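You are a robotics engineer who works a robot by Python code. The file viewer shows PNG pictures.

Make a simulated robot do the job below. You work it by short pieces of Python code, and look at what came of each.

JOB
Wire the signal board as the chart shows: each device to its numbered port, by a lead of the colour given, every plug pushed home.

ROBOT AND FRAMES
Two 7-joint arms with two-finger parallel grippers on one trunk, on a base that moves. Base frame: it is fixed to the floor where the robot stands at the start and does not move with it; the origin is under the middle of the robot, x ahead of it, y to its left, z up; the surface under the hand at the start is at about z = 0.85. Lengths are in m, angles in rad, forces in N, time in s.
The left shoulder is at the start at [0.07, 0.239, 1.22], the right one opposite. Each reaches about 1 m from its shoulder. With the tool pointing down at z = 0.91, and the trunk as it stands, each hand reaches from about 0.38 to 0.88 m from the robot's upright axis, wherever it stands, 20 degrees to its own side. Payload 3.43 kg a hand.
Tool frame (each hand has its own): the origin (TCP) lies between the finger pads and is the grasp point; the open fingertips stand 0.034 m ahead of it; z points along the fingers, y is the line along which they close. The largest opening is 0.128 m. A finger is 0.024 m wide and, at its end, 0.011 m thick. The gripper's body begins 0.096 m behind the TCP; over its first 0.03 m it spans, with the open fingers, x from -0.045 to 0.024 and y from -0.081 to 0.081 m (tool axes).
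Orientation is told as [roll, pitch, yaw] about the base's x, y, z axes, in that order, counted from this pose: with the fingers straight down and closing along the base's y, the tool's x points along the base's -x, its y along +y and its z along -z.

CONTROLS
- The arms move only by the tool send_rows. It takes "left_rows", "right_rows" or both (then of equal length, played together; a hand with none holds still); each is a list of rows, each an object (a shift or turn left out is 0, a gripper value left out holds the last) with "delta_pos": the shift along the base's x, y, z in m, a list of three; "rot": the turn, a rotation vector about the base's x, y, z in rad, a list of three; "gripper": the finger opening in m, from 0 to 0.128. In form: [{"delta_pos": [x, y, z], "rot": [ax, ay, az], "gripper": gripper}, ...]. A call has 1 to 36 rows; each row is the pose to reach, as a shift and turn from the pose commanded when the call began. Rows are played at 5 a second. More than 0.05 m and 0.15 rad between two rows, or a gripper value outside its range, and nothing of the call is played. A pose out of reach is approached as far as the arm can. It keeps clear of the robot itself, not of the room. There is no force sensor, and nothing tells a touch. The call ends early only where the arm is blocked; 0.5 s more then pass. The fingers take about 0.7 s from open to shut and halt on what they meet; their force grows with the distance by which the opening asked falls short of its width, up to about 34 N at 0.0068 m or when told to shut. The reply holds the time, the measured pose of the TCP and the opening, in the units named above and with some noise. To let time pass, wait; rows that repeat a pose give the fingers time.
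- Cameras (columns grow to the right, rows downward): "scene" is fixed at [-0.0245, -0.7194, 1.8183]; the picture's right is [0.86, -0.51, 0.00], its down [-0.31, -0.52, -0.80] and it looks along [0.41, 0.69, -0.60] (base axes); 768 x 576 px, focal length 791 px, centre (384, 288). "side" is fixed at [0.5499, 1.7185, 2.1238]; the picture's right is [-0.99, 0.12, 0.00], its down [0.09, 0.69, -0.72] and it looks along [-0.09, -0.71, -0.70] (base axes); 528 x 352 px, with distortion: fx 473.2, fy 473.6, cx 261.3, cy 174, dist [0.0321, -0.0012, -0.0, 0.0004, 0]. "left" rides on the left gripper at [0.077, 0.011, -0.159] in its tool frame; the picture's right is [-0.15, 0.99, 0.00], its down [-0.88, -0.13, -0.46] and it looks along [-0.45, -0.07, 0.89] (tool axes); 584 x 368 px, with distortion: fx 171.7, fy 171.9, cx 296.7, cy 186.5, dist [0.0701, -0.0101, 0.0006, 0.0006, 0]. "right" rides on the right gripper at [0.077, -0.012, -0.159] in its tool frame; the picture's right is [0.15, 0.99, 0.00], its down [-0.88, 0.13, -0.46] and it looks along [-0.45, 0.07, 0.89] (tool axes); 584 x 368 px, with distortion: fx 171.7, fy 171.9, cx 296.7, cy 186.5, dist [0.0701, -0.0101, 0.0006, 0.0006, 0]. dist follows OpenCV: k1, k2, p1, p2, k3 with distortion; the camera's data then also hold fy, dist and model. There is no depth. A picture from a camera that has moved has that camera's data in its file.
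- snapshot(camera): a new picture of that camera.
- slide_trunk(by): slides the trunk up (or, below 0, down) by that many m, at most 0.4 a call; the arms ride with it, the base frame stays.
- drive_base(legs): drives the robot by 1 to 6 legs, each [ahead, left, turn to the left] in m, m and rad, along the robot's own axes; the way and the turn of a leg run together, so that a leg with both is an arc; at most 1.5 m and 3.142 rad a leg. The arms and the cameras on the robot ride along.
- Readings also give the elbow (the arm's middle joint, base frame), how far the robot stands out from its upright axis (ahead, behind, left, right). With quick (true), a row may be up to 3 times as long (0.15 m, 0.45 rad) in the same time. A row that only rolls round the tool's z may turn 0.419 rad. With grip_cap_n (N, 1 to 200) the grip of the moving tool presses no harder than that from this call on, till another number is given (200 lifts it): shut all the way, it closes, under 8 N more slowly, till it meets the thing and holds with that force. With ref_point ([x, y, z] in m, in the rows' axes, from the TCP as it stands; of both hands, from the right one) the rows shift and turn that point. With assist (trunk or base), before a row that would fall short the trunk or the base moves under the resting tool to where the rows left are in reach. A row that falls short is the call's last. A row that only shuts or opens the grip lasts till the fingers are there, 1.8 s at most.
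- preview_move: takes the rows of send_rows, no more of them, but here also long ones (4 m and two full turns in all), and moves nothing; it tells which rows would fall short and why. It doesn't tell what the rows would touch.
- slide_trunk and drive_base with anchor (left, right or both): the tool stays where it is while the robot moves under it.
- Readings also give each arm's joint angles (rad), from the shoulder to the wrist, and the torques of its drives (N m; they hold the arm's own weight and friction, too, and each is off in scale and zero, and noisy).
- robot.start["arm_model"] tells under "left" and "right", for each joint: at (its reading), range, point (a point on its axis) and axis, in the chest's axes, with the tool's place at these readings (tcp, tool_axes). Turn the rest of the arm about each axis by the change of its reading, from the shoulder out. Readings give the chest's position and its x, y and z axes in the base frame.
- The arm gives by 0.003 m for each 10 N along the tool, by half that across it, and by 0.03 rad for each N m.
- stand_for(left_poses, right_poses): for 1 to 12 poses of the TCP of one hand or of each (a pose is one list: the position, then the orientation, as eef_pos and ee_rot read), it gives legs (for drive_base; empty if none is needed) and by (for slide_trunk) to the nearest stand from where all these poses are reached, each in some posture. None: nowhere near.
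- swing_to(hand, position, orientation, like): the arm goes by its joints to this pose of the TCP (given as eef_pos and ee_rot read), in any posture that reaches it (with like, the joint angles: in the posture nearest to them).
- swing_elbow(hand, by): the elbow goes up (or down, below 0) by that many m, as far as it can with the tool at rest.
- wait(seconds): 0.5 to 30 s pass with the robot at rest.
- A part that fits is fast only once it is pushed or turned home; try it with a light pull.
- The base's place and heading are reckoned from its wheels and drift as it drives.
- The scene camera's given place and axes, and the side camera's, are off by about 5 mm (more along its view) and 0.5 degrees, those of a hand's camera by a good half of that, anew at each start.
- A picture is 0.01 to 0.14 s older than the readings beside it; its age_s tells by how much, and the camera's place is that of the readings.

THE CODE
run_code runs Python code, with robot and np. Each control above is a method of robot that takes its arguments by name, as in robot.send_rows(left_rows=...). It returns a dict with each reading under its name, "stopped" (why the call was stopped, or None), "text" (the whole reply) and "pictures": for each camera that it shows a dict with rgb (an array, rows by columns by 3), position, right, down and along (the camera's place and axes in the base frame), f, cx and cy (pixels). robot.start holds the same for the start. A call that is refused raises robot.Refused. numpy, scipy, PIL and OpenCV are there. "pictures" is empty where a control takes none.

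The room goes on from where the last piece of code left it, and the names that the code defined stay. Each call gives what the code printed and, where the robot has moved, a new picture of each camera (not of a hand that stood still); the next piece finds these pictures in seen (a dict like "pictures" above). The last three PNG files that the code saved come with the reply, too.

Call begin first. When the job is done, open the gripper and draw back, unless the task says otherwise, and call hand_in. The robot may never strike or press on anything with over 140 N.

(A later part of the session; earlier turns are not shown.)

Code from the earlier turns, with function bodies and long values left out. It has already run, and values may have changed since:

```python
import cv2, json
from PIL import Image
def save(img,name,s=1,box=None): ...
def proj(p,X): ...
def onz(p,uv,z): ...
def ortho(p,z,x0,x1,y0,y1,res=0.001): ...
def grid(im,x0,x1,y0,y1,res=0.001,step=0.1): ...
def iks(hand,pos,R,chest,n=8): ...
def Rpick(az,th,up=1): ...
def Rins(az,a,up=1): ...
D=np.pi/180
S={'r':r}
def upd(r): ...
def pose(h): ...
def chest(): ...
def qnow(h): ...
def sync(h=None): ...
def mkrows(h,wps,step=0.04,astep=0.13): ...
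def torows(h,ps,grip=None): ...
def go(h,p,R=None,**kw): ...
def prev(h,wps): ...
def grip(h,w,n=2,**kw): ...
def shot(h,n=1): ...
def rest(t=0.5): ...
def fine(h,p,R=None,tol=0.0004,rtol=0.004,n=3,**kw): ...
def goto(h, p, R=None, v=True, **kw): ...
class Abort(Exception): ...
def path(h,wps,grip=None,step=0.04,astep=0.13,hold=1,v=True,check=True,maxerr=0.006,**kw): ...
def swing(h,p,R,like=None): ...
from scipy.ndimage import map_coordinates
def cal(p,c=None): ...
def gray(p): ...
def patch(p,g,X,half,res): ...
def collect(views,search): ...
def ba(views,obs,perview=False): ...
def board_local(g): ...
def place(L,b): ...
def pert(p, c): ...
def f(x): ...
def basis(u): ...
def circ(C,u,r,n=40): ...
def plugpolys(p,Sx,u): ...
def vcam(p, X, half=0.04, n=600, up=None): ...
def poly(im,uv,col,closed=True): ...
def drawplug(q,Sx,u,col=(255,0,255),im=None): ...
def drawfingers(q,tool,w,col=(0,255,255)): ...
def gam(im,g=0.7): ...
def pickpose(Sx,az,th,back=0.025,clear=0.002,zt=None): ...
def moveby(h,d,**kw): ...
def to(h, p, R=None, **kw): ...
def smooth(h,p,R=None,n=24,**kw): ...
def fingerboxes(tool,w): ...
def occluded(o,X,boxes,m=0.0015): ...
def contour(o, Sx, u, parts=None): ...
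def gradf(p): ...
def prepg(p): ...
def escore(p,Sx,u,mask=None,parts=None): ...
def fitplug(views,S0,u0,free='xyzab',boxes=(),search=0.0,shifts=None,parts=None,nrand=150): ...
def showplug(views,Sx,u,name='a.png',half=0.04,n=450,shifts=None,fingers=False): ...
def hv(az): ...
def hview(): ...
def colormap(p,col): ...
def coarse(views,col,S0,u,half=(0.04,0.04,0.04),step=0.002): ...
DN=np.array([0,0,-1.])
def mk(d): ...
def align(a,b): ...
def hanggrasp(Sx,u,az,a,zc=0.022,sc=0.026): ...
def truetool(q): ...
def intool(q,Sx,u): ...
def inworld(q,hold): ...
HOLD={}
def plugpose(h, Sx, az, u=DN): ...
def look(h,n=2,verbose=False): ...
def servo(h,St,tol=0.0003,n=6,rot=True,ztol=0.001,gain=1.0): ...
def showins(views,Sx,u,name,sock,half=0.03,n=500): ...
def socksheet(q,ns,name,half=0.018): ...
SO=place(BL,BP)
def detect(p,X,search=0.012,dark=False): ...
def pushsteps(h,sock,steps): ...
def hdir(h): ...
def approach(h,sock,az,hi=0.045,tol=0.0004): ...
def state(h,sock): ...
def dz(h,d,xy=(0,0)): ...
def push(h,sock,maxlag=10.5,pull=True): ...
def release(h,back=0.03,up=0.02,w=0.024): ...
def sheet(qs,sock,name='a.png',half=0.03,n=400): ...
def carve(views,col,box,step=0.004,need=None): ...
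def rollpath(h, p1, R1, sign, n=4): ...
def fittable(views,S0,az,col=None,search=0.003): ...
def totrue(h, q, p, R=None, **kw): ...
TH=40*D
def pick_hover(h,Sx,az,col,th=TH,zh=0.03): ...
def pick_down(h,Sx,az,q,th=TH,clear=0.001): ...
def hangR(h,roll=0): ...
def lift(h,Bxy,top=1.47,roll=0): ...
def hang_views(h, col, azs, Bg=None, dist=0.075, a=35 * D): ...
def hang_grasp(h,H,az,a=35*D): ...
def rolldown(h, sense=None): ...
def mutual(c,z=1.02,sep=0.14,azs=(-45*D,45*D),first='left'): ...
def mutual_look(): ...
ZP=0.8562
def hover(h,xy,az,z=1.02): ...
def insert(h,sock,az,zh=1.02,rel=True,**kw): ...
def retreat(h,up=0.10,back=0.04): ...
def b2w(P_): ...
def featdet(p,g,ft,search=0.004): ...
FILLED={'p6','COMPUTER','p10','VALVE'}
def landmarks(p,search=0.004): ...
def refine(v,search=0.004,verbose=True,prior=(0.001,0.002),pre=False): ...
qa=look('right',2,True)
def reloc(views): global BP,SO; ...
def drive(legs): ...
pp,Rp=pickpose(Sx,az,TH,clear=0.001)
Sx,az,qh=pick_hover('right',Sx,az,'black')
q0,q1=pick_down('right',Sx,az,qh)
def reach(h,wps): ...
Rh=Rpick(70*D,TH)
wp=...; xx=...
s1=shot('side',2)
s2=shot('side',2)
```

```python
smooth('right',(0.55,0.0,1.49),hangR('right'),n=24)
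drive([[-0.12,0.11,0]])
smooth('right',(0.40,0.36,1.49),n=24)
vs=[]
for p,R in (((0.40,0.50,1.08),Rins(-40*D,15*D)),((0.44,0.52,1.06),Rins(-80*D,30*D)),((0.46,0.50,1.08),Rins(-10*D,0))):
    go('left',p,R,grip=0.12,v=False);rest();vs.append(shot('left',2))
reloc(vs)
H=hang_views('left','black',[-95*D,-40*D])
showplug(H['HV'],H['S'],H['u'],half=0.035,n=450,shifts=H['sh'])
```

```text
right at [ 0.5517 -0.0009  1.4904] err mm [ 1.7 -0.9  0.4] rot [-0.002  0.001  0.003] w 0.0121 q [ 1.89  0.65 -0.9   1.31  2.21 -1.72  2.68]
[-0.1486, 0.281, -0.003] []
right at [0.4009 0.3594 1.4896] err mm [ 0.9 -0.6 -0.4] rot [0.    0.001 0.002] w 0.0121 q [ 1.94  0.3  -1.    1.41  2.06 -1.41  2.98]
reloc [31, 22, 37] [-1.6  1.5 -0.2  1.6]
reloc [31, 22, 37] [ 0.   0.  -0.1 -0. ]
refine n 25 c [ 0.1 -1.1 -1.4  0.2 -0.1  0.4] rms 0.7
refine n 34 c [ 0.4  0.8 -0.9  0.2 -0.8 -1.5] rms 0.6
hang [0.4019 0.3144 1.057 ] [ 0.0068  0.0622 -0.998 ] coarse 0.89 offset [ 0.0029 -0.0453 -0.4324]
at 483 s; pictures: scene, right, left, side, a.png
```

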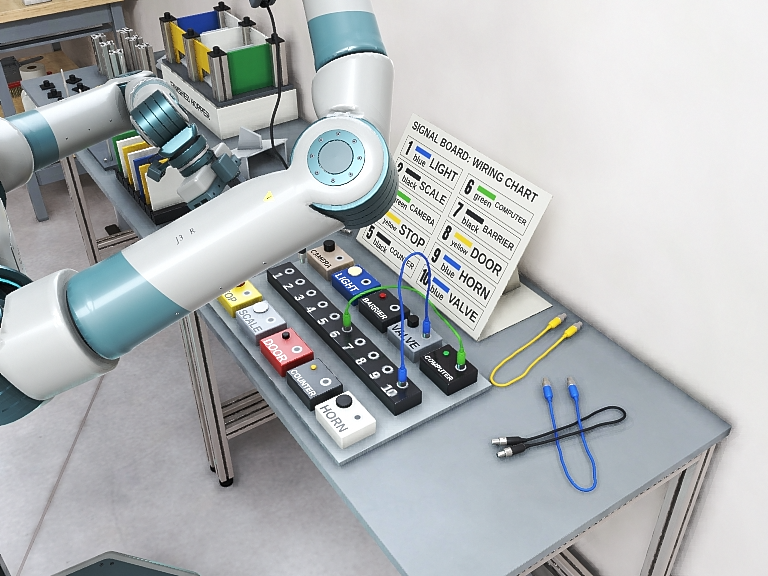

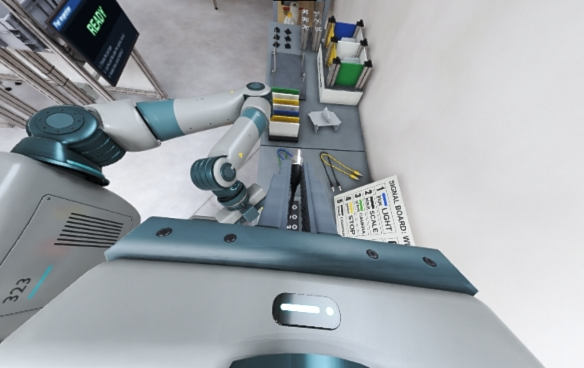

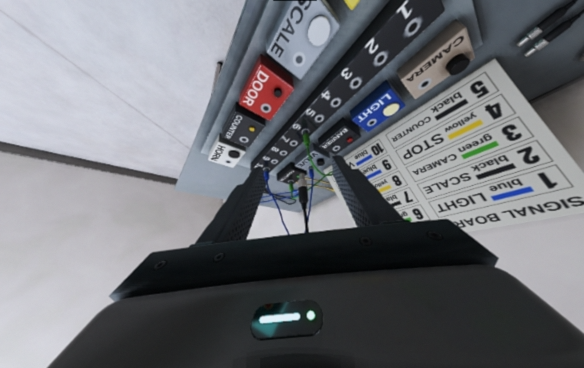

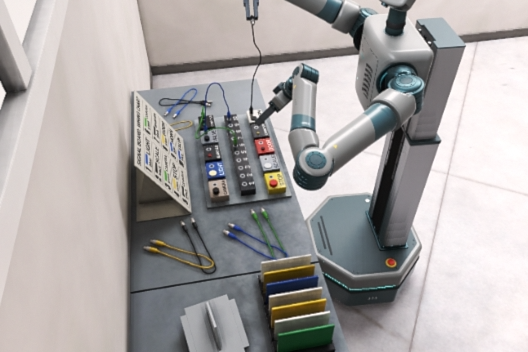

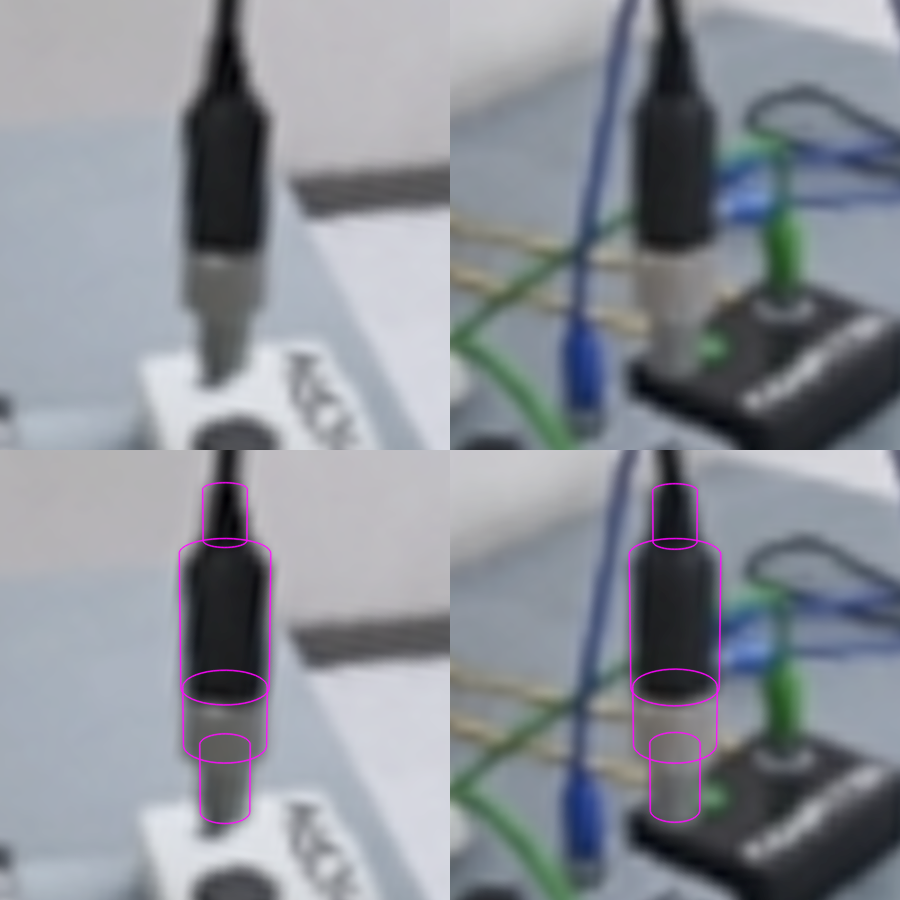

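```python
q0,q1=hang_grasp('left',H,-45*D)
rolldown('right')
Q=mutual((0.45,0.31),z=1.03,first='left')
```

```text
refine n 32 c [-0.1 -0.5 -0.4  1.2 -1.5 -0.4] rms 0.5
in tool [ 0.016  -0.0003  0.0434] [0.5752 0.0013 0.818 ] refit mm [0.1 0.3 0.1]
w 0.0125
right at [0.4318 0.1586 1.2202] err mm [-2.6 -1.4 -1.5] rot [-0.001  0.001  0.   ] w 0.0121 q [ 1.3   0.65 -0.69  1.88  1.73 -1.63 -0.2 ]
refine n 32 c [-0.2  0.2 -1.4  0.3  0.  -0.3] rms 0.7
refine n 30 c [-0.3 -1.2  1.4  0.8  2.6 -0.5] rms 1.1
left fit minus hold (tool mm) [-0.1  0.5  0.1]
right fit minus hold (tool mm) [-0.6  0.1 -0.1]
at 504 s; pictures: scene, right, left, side, a.png
```

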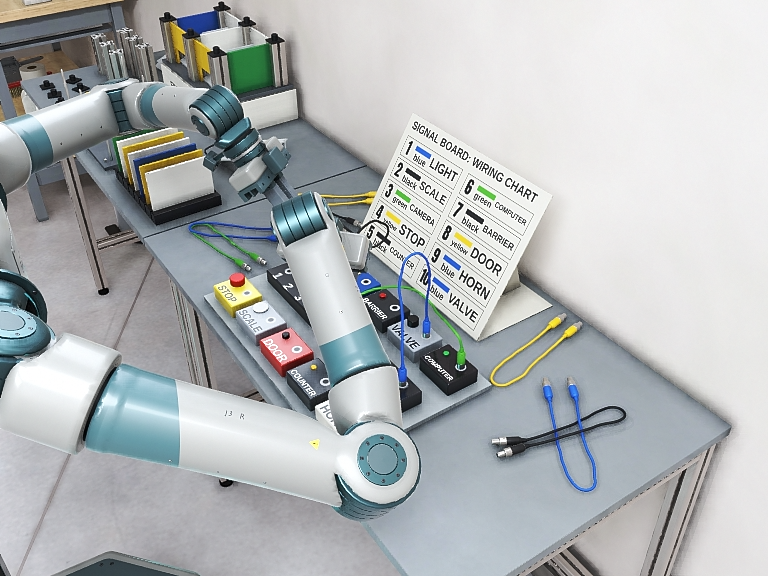

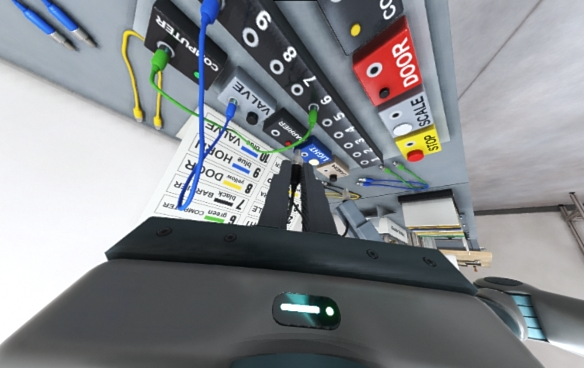

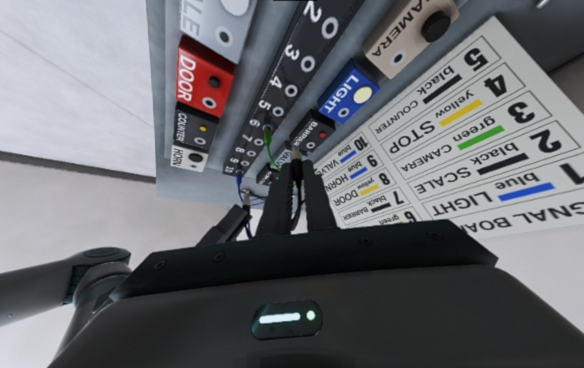

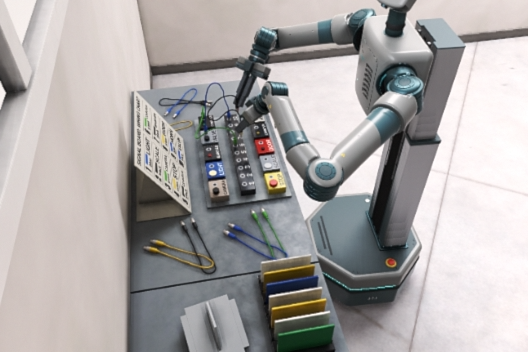

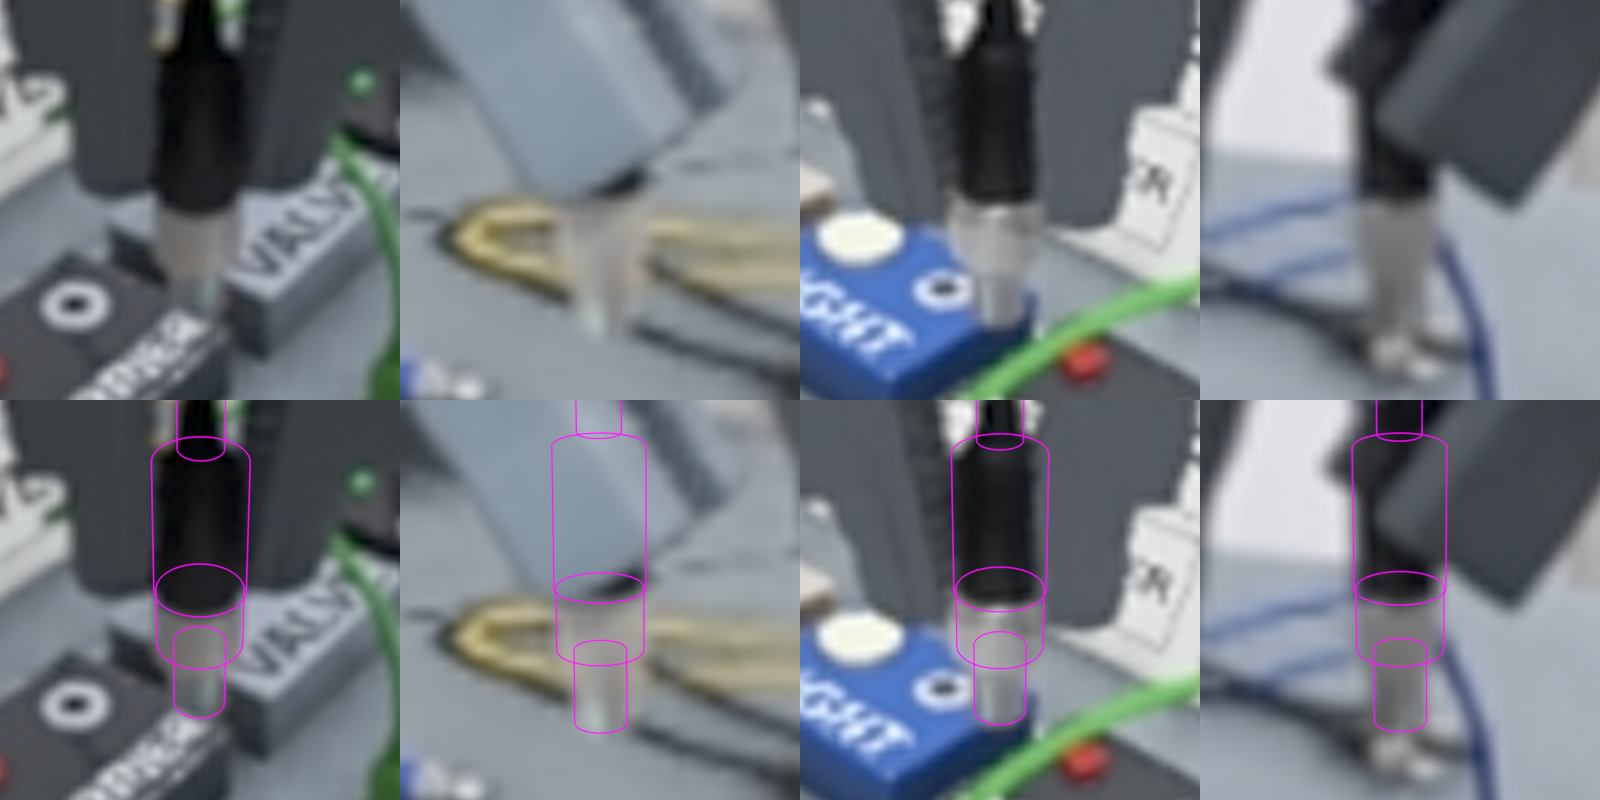

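```python
HOLD['right']=(HOLD['right'][0]+[-0.0004,0,0.0002],HOLD['right'][1]);HOLD['left']=(HOLD['left'][0]+[0,0.0002,0],HOLD['left'][1])
_insert=insert
def insert(h,sock,az,**kw):
    ok,qs=_insert(h,sock,az,**kw)
    if ok: FILLED.add(sock)
    return ok,qs
hover('right',(0.44,0.22),35*D,1.02)
ok,qs=insert('left','BARRIER',-55*D)
if ok: retreat('left');go('left',(0.42,0.52,1.10),Rins(-60*D,30*D))
```

```text
servo 0 n 19 e mm [ 1.3   0.49 -3.52] tilt deg [-0.   0.2] c [ 0.3 -1.  -0.2  0.7  0.4 -1.8]
  servo 1 n 18 e mm [-0.89 -0.02  1.09] tilt deg [-0.   0.2] c [-0.1  0.3  0.3  0.1 -1.3 -0.3]
  servo 0 n 18 e mm [-0.89 -0.02 -3.41] tilt deg [-0.   0.2] c [-0.1  0.3  0.3  0.1 -1.3 -0.3]
  servo 1 n 17 e mm [ 0.02  0.57 -0.56] tilt deg [-0.   0.2] c [-0.3 -1.2 -1.4  0.2 -1.9 -0.6]
  servo 2 n 17 e mm [-0.26  0.33  0.15] tilt deg [-0.   0.2] c [-0.  -1.  -1.8  0.2 -1.5 -0.5]
  servo 3 n 17 e mm [0.91 0.43 0.17] tilt deg [-0.   0.2] c [-1.2  0.7 -0.3  1.5 -0.7 -0.8]
  servo 4 n 17 e mm [-0.39 -1.13  0.59] tilt deg [-0.   0.2] c [ 0.2 -0.7 -1.2  1.4 -1.7  0.1]
push (height,lag) [(13.6, -0.3), (12.5, 0.6), (11.5, 1.6), (10.1, 2.2), (7.8, 1.9), (7.1, 3.2), (6.2, 4.3), (5.5, 5.6), (2.5, 4.6), (1.4, 5.5), (1.2, 7.3), (1.1, 9.2), (1.1, 11.2)] xy [-0.  -0.1] w 0.0124 n 16
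pull: lag -2.5 moved -0.01 mm
again: height 1.1 lag 8.5
left at [0.4218 0.5219 1.0938] err mm [ 1.8  1.9 -6.2] rot [-0.003 -0.002 -0.002] w 0.0245 q [ 1.34  1.06 -1.11  2.08  1.61 -1.32 -0.04]
at 534 s; pictures: scene, right, left, side, BARRIER.png
```

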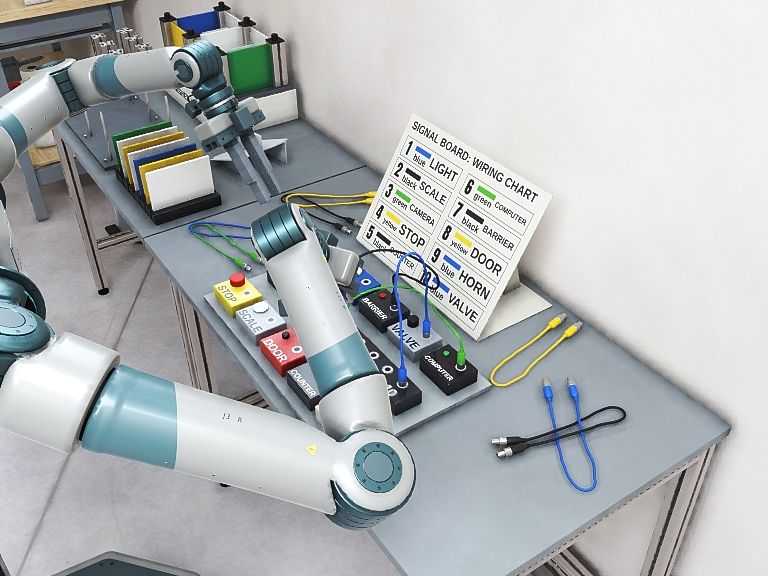

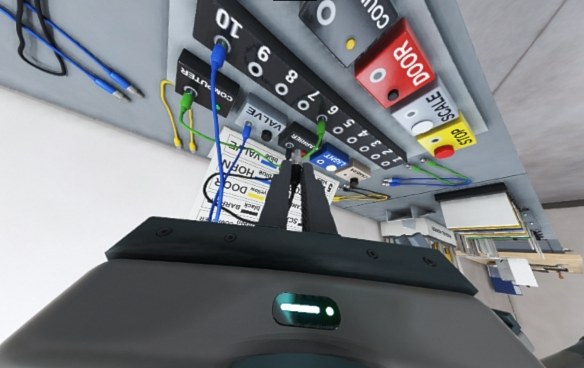

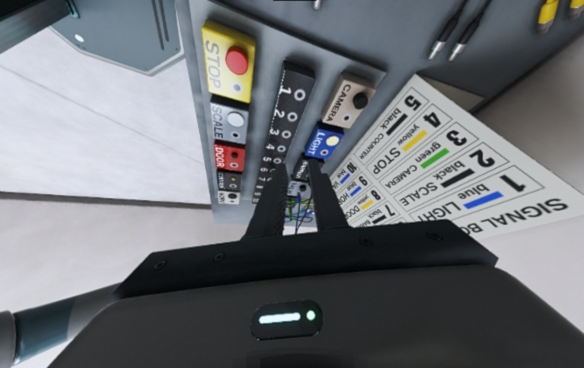

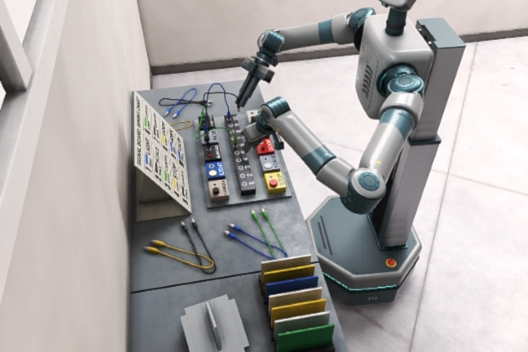

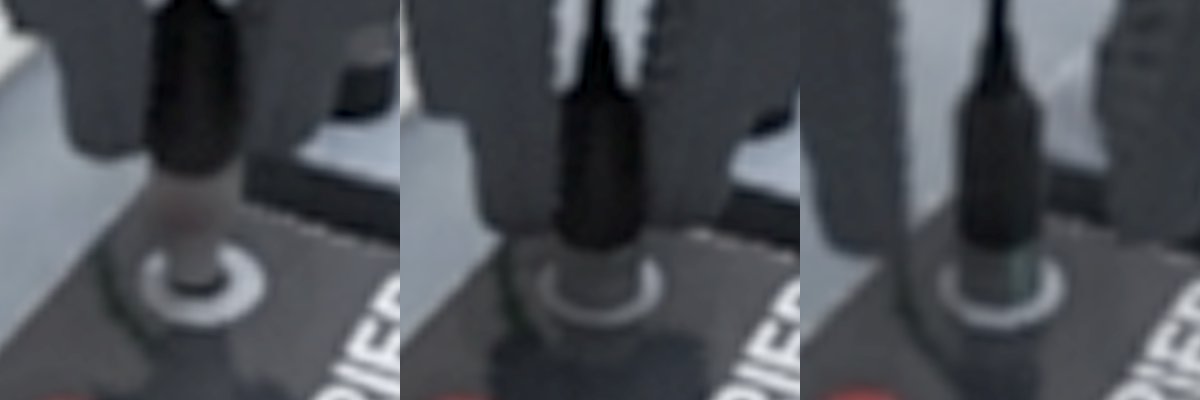

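```python
def approach(h,sock,az,hi=0.045,tol=0.0006):
    p,R=plugpose(h,SO[sock]+[0,0,hi],az);to(h,p,R,step=0.02,v=False)
    to(h,p+[0,0,0.024-hi],R,step=0.01,v=False)
    servo(h,SO[sock]+[0,0,0.021],n=1,tol=0.001,ztol=0.002)
    q,e=servo(h,SO[sock]+[0,0,0.0165],tol=tol,n=6,gain=0.75,ztol=0.0016)
    return q,e
ok,qs=insert('right','p7',28*D)
if ok: retreat('right',up=0.13);go('right',(0.38,0.05,1.16),Rins(40*D,25*D));go('right',(0.52,-0.12,1.12),Rins(30*D,10*D),grip=0.128)
```

```text
servo 0 n 27 e mm [-0.82  1.88 -3.28] tilt deg [0.1 0.3] c [-0.5 -0.7 -0.9  1.4  0.5 -0.3]
  servo 1 n 27 e mm [-0.01  0.23 -0.68] tilt deg [0.1 0.3] c [-1.8 -1.1  0.3  0.5 -0.1 -0.5]
  servo 0 n 27 e mm [-0.01  0.23 -5.18] tilt deg [0.1 0.3] c [-1.8 -1.1  0.3  0.5 -0.1 -0.5]
  servo 1 n 26 e mm [ 0.38 -0.42 -1.29] tilt deg [0.1 0.3] c [-1.2 -1.2  0.7  0.6  0.1 -0.3]
push (height,lag) [(15.2, -0.6), (12.6, -1.2), (11.1, -0.7), (10.0, 0.2), (8.2, 0.4), (6.9, 1.1), (6.3, 2.5), (5.3, 3.5), (2.6, 2.8), (1.2, 3.4), (1.2, 5.4), (1.2, 7.4), (1.1, 9.3), (0.9, 11.2)] xy [ 0.2 -0.1] w 0.0121 n 24
pull: lag -2.4 moved 0.07 mm
again: height 1.0 lag 8.4
right at [0.3787 0.048  1.1636] err mm [-1.3 -2.   3.6] rot [-0.     0.002  0.001] w 0.0243 q [ 1.31  0.91 -0.79  2.22  1.56 -1.75  0.52]
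right at [ 0.523  -0.1236  1.1181] err mm [ 3.  -3.6 -1.9] rot [0.003 0.001 0.005] w 0.1276 q [ 1.38  0.9  -0.97  1.52  1.42 -1.83  0.02]
at 564 s; pictures: scene, right, side, p7.png
```

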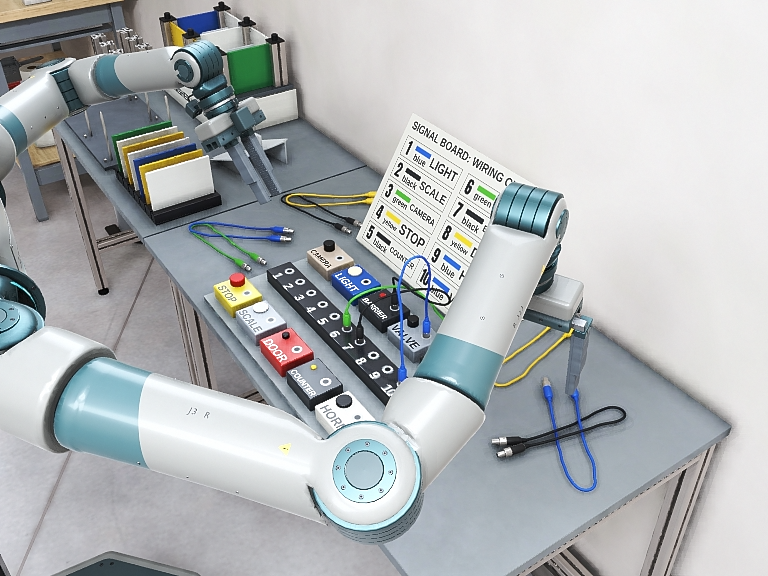

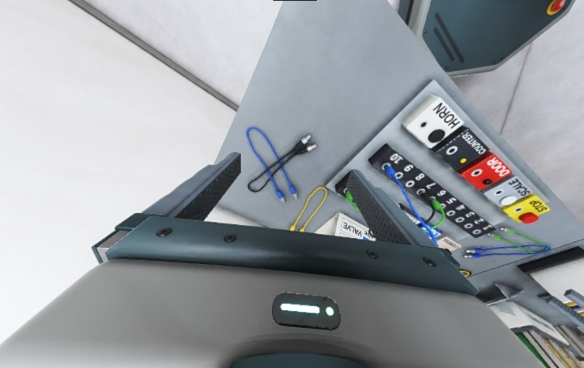

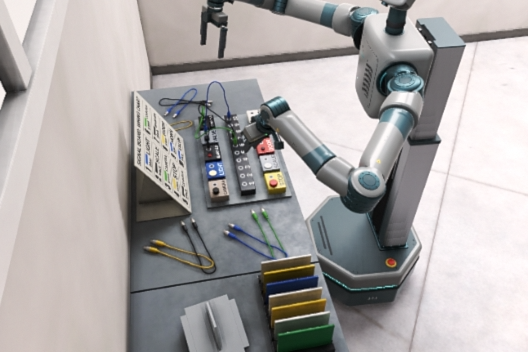

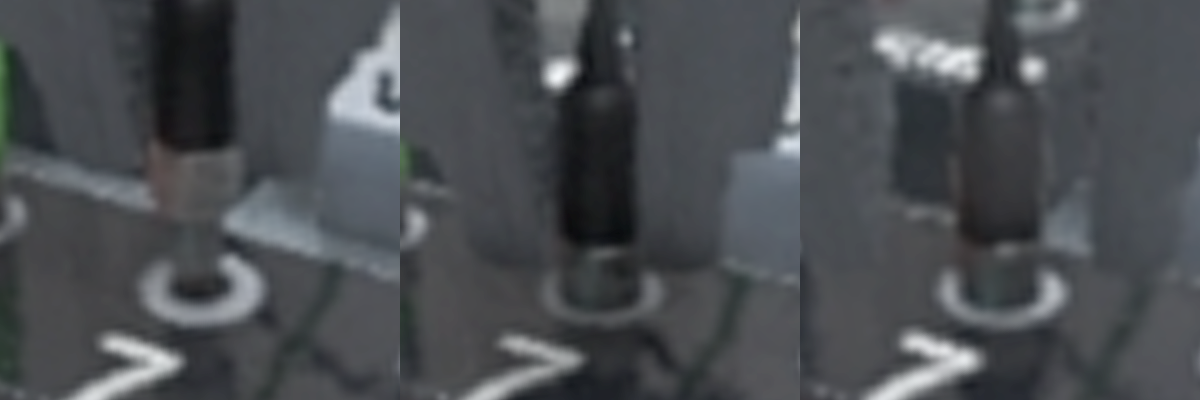

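```python
go('right',(0.66,-0.02,1.05),Rins(10*D,15*D));rest();qa=look('right',2,True)
print('chart corners',onz(qh,(196,91),0.851),onz(qh,(305,78),0.851))
Bx=(0.50,0.94,-0.24,0.26)
Image.fromarray(grid(ortho(qa,ZP,*Bx,res=0.0005),*Bx,res=0.0005,step=0.05)).save('a.png')
Sx,az=fittable([qa],(0.865,0.110),13*D,'yellow');pp,Rp=pickpose(Sx,az,TH,clear=0.001);print(Sx,az/D,pp)
for sg in (1,-1): print(sg,prev('right',rollpath('right',(0.70,0.0,1.08),Rp,sg)+[(pp+[0,0,0.12],Rp),(pp,Rp)]))
for o in iks('right',pp,Rp,chest(),14): print(round(o[1],2),o[0].round(2),o[2][3])
```

```text
right at [ 0.6606 -0.0171  1.0491] err mm [ 0.6  2.9 -0.9] rot [0.004 0.004 0.002] w 0.1276 q [ 1.37  0.54 -1.03  1.14  1.14 -1.63  0.3 ]
refine n 7 c [-1.8 -0.  -1.   1.2 -0.8  0.4] rms 0.8
chart corners [0.6803 0.1758 0.851 ] [0.8663 0.1837 0.851 ]
[0.8629 0.1092 0.8562] 15.371985761670357 [0.8211 0.0977 0.8813]
1 every row is in reach
-1 every row is in reach
0.45 [ 1.2   0.18 -1.15  0.49 -2.04  0.53 -0.  ] [ 0.3215 -0.009   1.1045]
0.28 [ 1.07 -0.03  0.05  0.49  0.25 -0.73  2.72] [0.3107 0.0492 1.0707]
0.17 [ 1.29 -0.23  1.61  0.49  2.35  0.62 -1.01] [0.3276 0.1051 1.1303]
at 566 s; pictures: scene, right, side, a.png
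```

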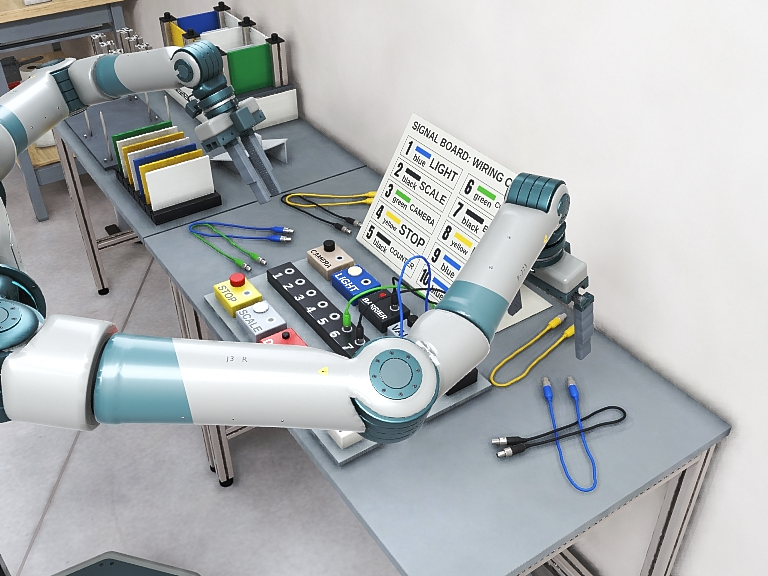

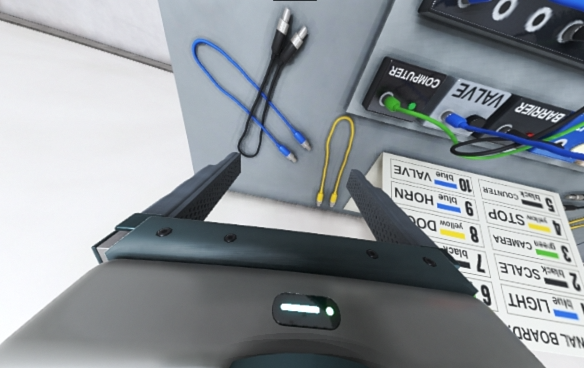

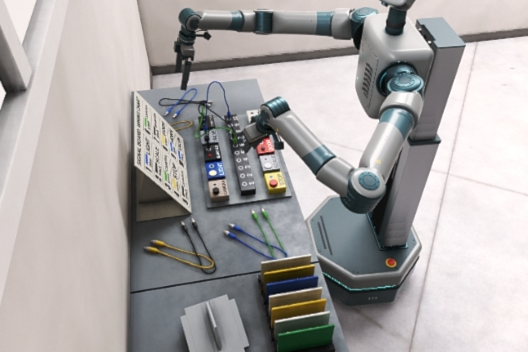

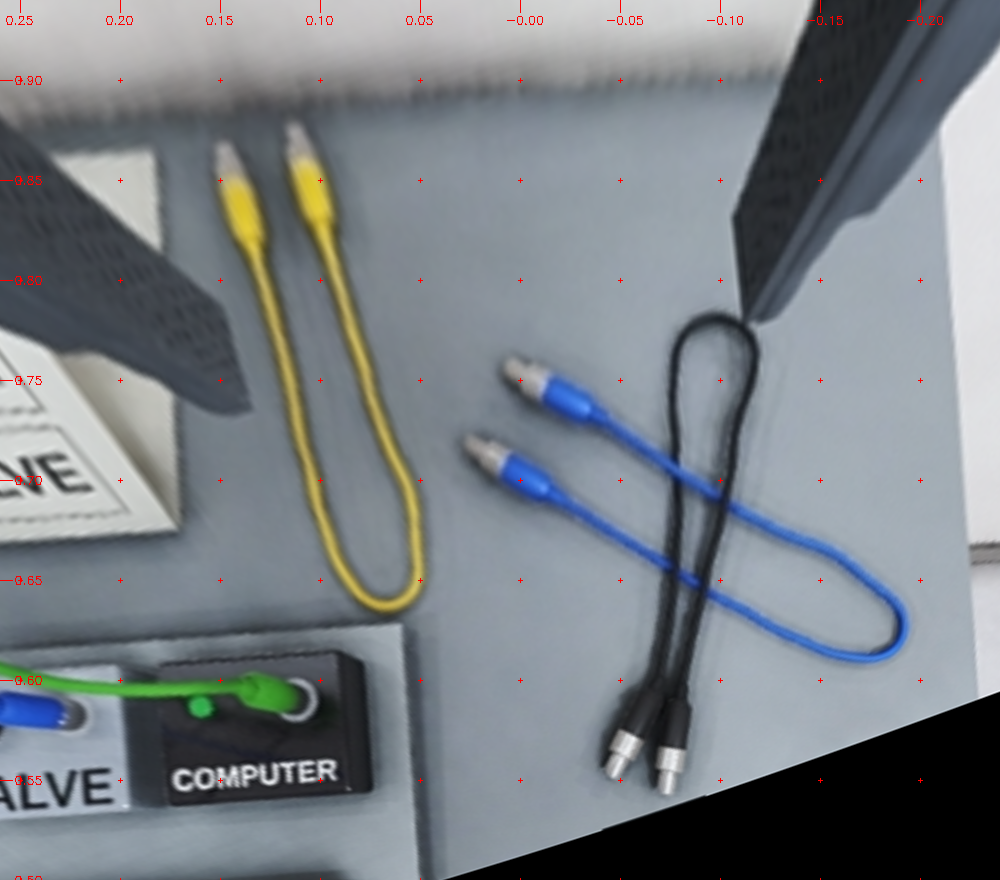

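```python
AZ=az+7*D
pp,Rp=pickpose(Sx,AZ,TH,clear=0.001)
go('right',(0.68,-0.04,1.09),None,grip=0.026,v=False)
path('right',rollpath('right',(0.71,-0.04,1.09),Rp,1),grip=0.026)
go('right',pp+[-0.02,-0.04,0.06],Rp);print(S['r']['right_elbow'])
to('right',pp+[0,0,0.03],Rp,step=0.015);rest();qh=look('right',2,True)
Sx,az=fittable([qh],Sx,az,'yellow');print(Sx,az/D)
showplug([qh],Sx,hv(az),half=0.035,n=450,fingers=True)
save(shot('scene',2)['rgb'],'c.png',4,(400,200,640,420))
```

```text
right at [ 0.7096 -0.0402  1.0883] err mm [-0.4 -0.2 -1.7] rot [-0.002  0.002  0.   ] w 0.0258 q [ 0.99  0.5  -0.34  1.36  0.84 -1.33  3.01]
right at [0.8036 0.0524 0.9372] err mm [ 0.8 -0.3 -4.1] rot [-0.002  0.002  0.   ] w 0.0258 q [ 1.02  0.16 -0.22  0.78  0.61 -0.96  2.71]
[0.2965, -0.0176, 1.0517]
right at [0.8238 0.0923 0.9129] err mm [ 1.8 -0.8 -2.6] rot [-0.004  0.004 -0.001] w 0.0258 q [ 1.1   0.08 -0.22  0.54  0.6  -0.81  2.65]
refine: no landmarks
[0.8628 0.1072 0.8562] 15.162456815509733
at 577 s; pictures: scene, right, side, a.png, c.png
```

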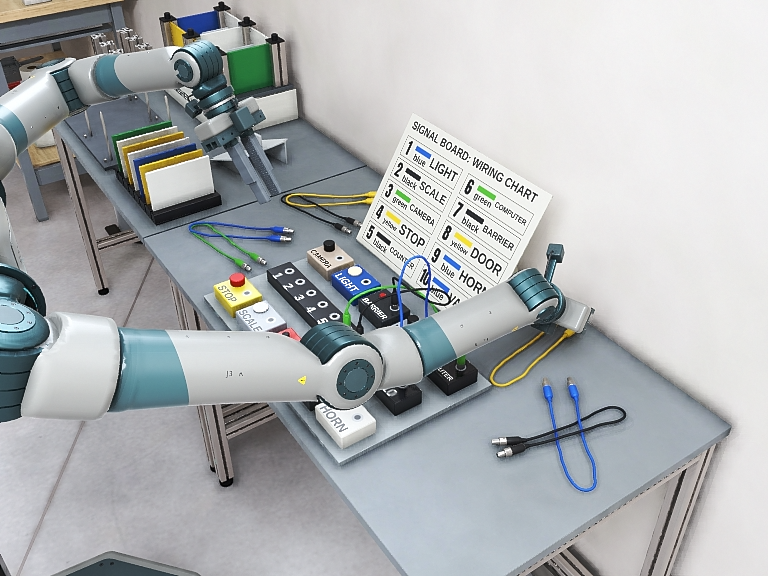

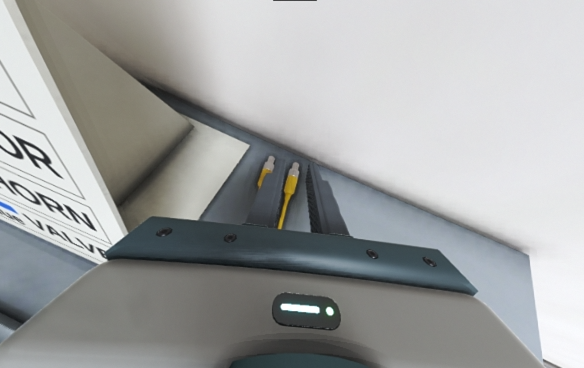

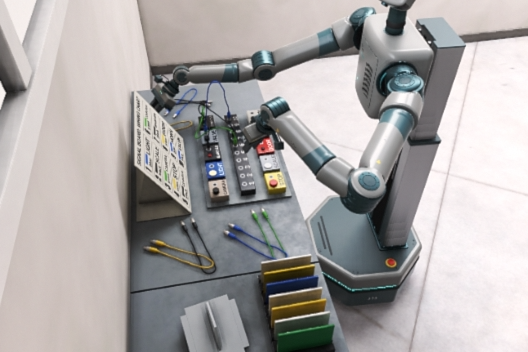

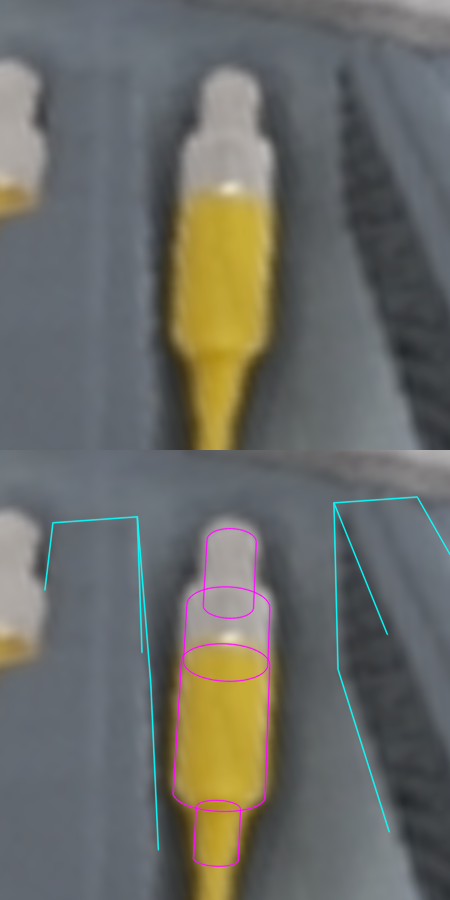

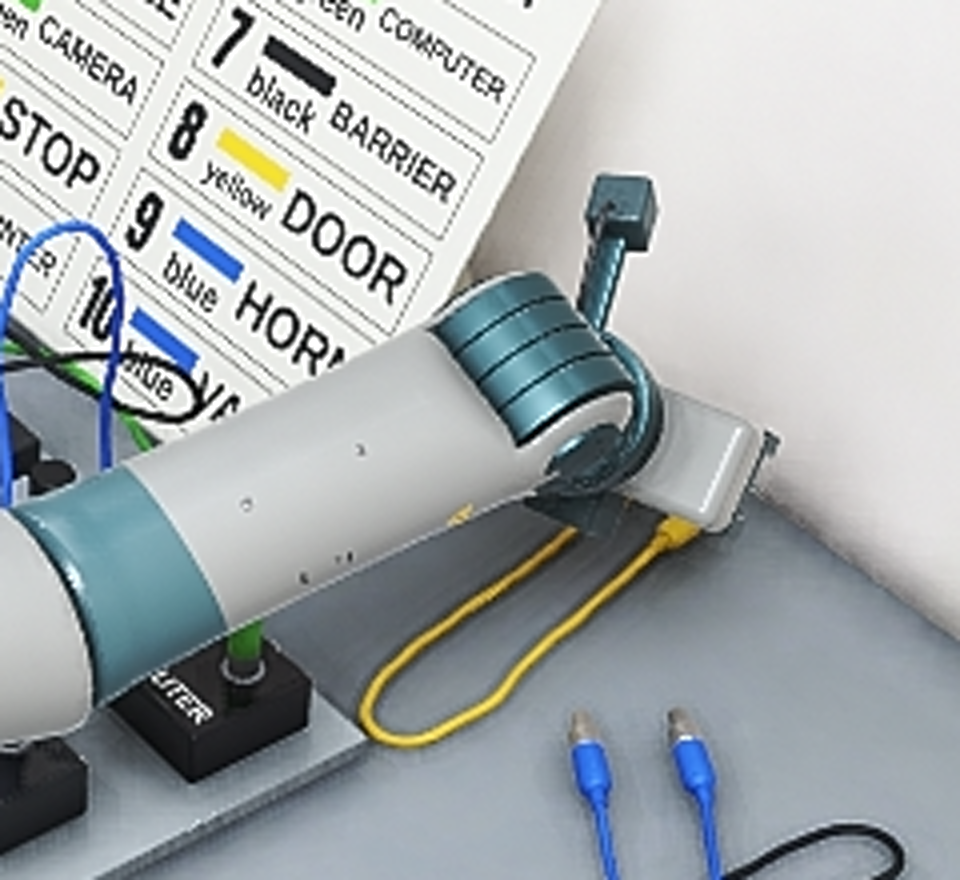

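```python
Sx2=Sx+0.0012*hv(az)-0.025*hv(az)+0.025*hv(AZ)
q0,q1=pick_down('right',Sx2,AZ,qh)
showplug([q0,q1],*inworld(q1,HOLD['right']),half=0.035,n=400,fingers=True)
moveby('right',[0,0,0.025],step=0.01,v=False);moveby('right',[-0.02,-0.04,0.06],step=0.015)
for wp in ([((0.76,0.03,1.15),None),((0.74,0.03,1.30),Rpick(40*D,TH)),((0.70,0.03,1.38),Rpick(50*D,TH)),((0.55,0.0,1.49),hangR('right'))],):
    print(prev('right',wp))
```

```text
pick err mm [-1.5 -0.9  0.7] n 0
w 0.0123
hold [ 0.0086 -0.0001  0.0488] [ 0.6441 -0.      0.7649]
right at [0.8033 0.0574 0.968 ] err mm [-0.4  0.6  0.6] rot [-0.003 -0.001  0.002] w 0.0123 q [ 1.03  0.17 -0.23  0.84  0.59 -1.02  2.77]
right hand would fall short: row 7 (row 7: joint 6 at its end (1 is at the shoulder); short by 0.008 m and 0.035 rad; another posture of the arm reaches the last pose; with assist the robot looks for a place from which the rows are in reach)
at 586 s; pictures: scene, right, side, a.png
```

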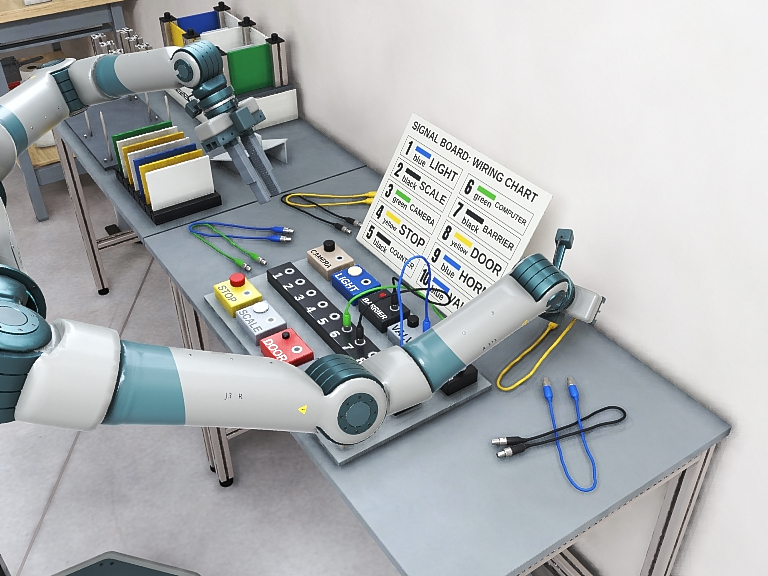

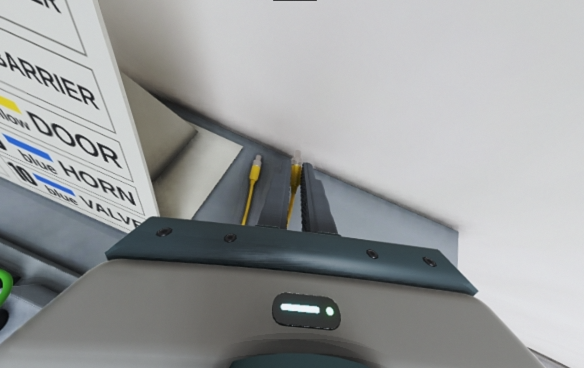

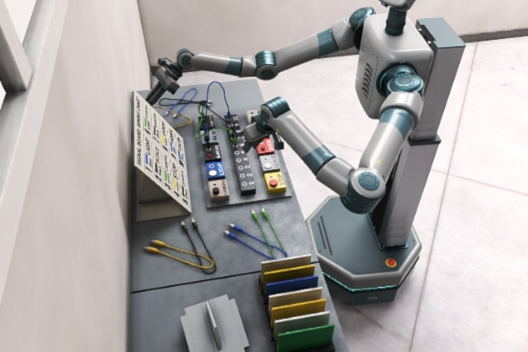

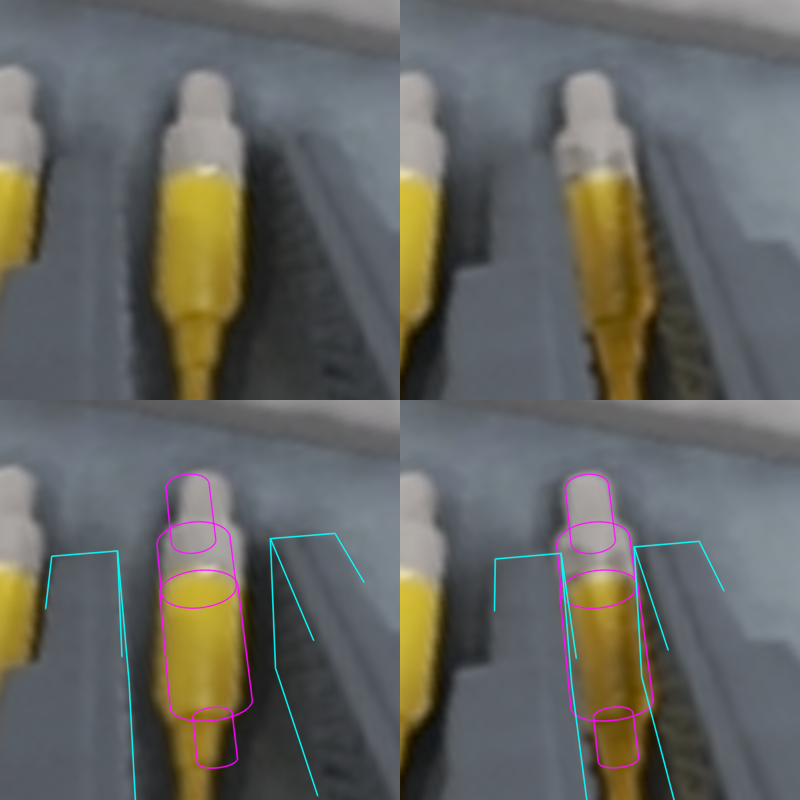

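```python
wp1=[((0.79,0.06,1.15),Rpick(25*D,32*D)),((0.79,0.08,1.25),Rpick(28*D,25*D))];wp2=[((0.79,0.08,1.36),Rpick(30*D,20*D))]
wp3=[((0.58,0.0,1.49),Rpick(70*D,28*D))];wp4=[((0.40,0.10,1.49),hangR('right',10*D)),((0.40,0.36,1.49),hangR('right',10*D))]
t=prev('right',wp1+wp2+wp3+wp4);print(t)
if 'every row' in t:
    path('right',wp1,step=0.02);path('right',wp2,step=0.008)
    smooth('right',(0.74,0.03,1.44),Rpick(40*D,22*D),n=12)
    smooth('right',*wp3[0],n=18);smooth('right',*wp4[0],n=18);smooth('right',*wp4[1],n=24)
    H=hang_views('left','yellow',[-95*D,-40*D])
    showplug(H['HV'],H['S'],H['u'],half=0.035,n=450,shifts=H['sh'])
```

```text
every row is in reach
right at [0.7919 0.077  1.2497] err mm [ 1.9 -3.  -0.3] rot [0.    0.002 0.001] w 0.0123 q [ 1.25  0.18 -0.16  1.09  0.69 -1.25  2.82]
right at [0.7905 0.0811 1.3605] err mm [0.5 1.1 0.5] rot [-0.005 -0.001  0.006] w 0.0123 q [ 1.42  0.18 -0.14  1.    0.74 -1.26  2.79]
right at [0.7396 0.0282 1.439 ] err mm [-0.4 -1.8 -1. ] rot [-0.007  0.001  0.   ] w 0.0123 q [ 1.59  0.26 -0.08  0.87  0.91 -1.48  2.63]
right at [ 0.5796 -0.0011  1.4896] err mm [-0.4 -1.1 -0.4] rot [ 0.    -0.005 -0.   ] w 0.0123 q [ 1.72  0.46 -0.25  0.87  1.51 -1.9   2.51]
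right at [0.4008 0.0983 1.4884] err mm [ 0.8 -1.7 -1.6] rot [-0.001  0.005  0.003] w 0.0123 q [ 1.83  0.67 -0.76  1.42  2.19 -1.76  2.63]
right at [0.3988 0.3581 1.4889] err mm [-1.2 -1.9 -1.1] rot [0.004 0.002 0.001] w 0.0123 q [ 1.9   0.28 -0.91  1.42  2.   -1.46  2.84]
refine n 22 c [-0.1 -0.1 -1.2 -1.6 -0.3  0.1] rms 0.8
refine n 31 c [-0.8 -0.6 -0.9  1.1  0.7 -2.1] rms 0.6
hang [0.4027 0.3135 1.0583] [ 0.0146  0.0836 -0.9964] coarse 0.98 offset [ 0.0038 -0.0444 -0.4306]
at 629 s; pictures: scene, right, left, side, a.png
```

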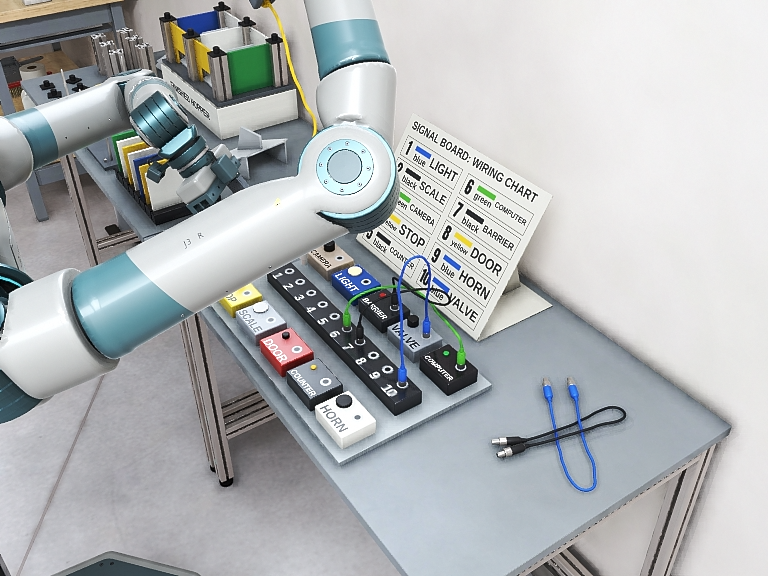

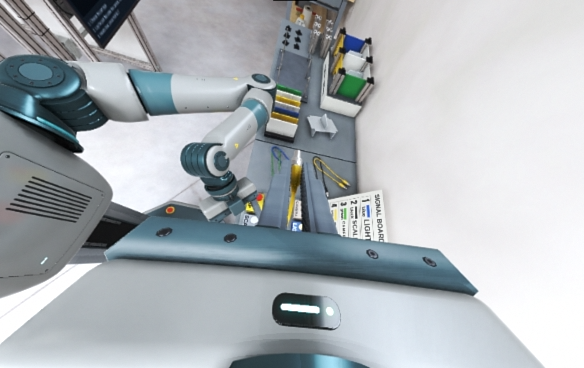

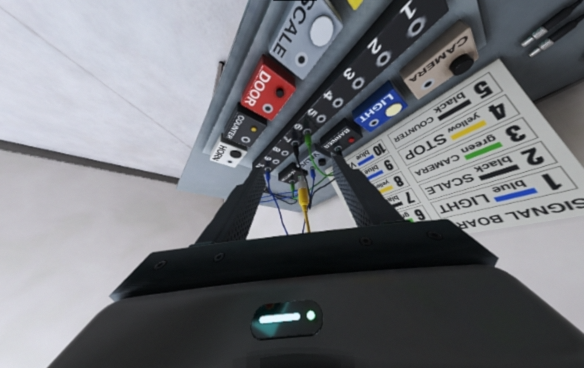

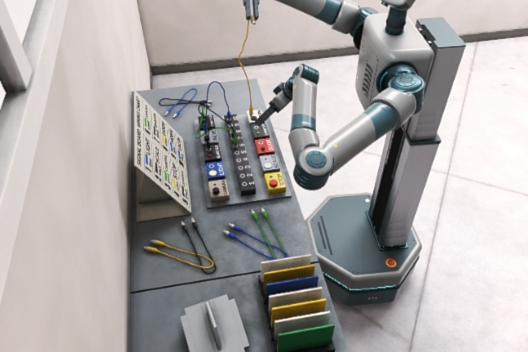

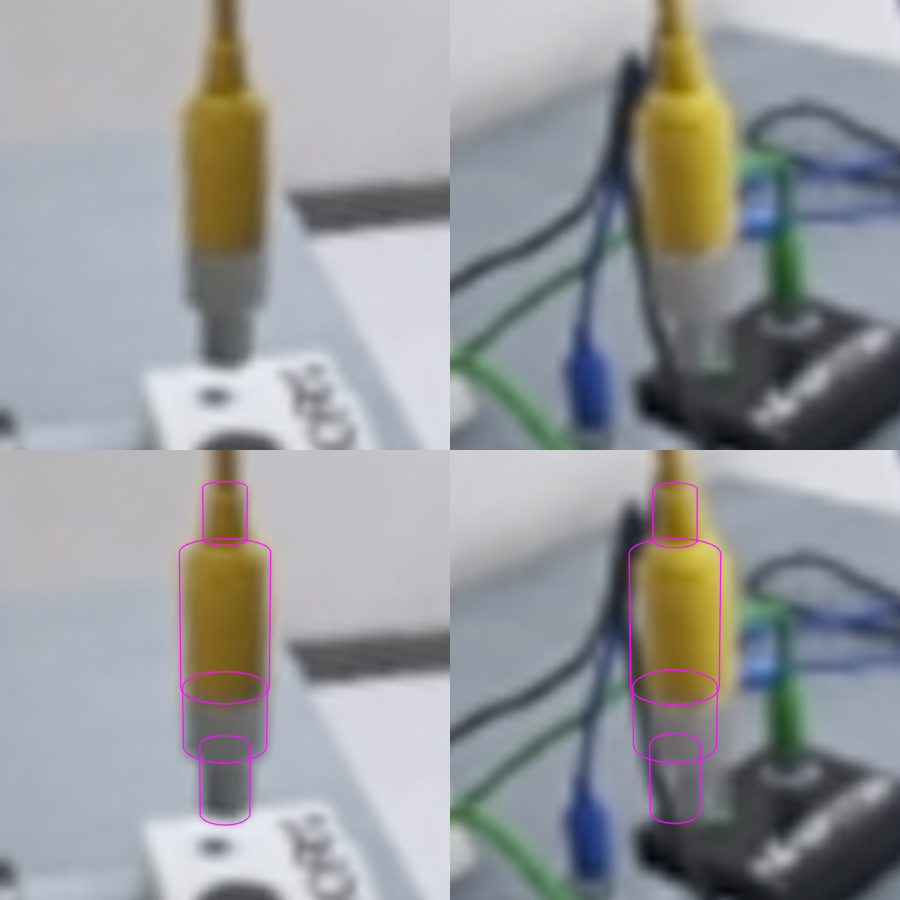

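```python
_escore=escore;COL=[None]
def chroma(p,col):
    k='C'+col
    if k not in p:
        im=p['rgb'].astype(np.float32);r,g,b=im[...,0],im[...,1],im[...,2];s=r+g+b+30
        c={'green':(g-np.maximum(r,b))/s/0.22,'blue':(b-np.maximum(r,g))/s/0.25,'yellow':(np.minimum(r,g)-b)/s/0.28,'black':(110-im.max(2))/80}[col]
        p[k]=cv2.GaussianBlur(np.clip(c,0,1).astype(np.float32),(0,0),0.5)
    return p[k]
def escore(p,Sx,u,mask=None,parts=None):
    s=_escore(p,Sx,u,mask,parts)
    if COL[0] and (mask is None or mask.mean()>0.8):
        o=np.array(p['position']);v=o-Sx;e1=v-(v@u)*u;e1/=np.linalg.norm(e1);e2=np.cross(u,e1)
        ss=np.linspace(-0.029,-0.013,8);ax=Sx+np.outer(ss,u);ar=Sx+np.outer([-0.037,-0.040],u)
        Xi=np.r_[ax+0.0055*e2,ax-0.0055*e2,ar+0.0018*e2,ar-0.0018*e2];Xo=np.r_[ax+0.0083*e2,ax-0.0083*e2,ar+0.0048*e2,ar-0.0048*e2]
        uv=proj(p,np.r_[Xi,Xo]);c=map_coordinates(chroma(p,COL[0]),[uv[:,1],uv[:,0]],order=1,mode='nearest');n=len(Xi)
        s+=(8 if COL[0]=='black' else 20)*(c[:n]-c[n:]).sum()
    return s
COL[0]='yellow'
Bs,Bu,sc_=fitplug(H['HV'],H['S'],DN,search=0.003,shifts=H['sh'],nrand=100);print(Bs,Bu,(Bs-H['S'])*1e3);H['S'],H['u']=Bs,Bu
showplug(H['HV'],H['S'],H['u'],half=0.035,n=400,shifts=H['sh'])
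```

```text
[0.4021 0.3098 1.0571] [-0.0056  0.0011 -1.    ] [-0.5952 -3.7514 -1.2011]
at 629 s; pictures: a.png
```

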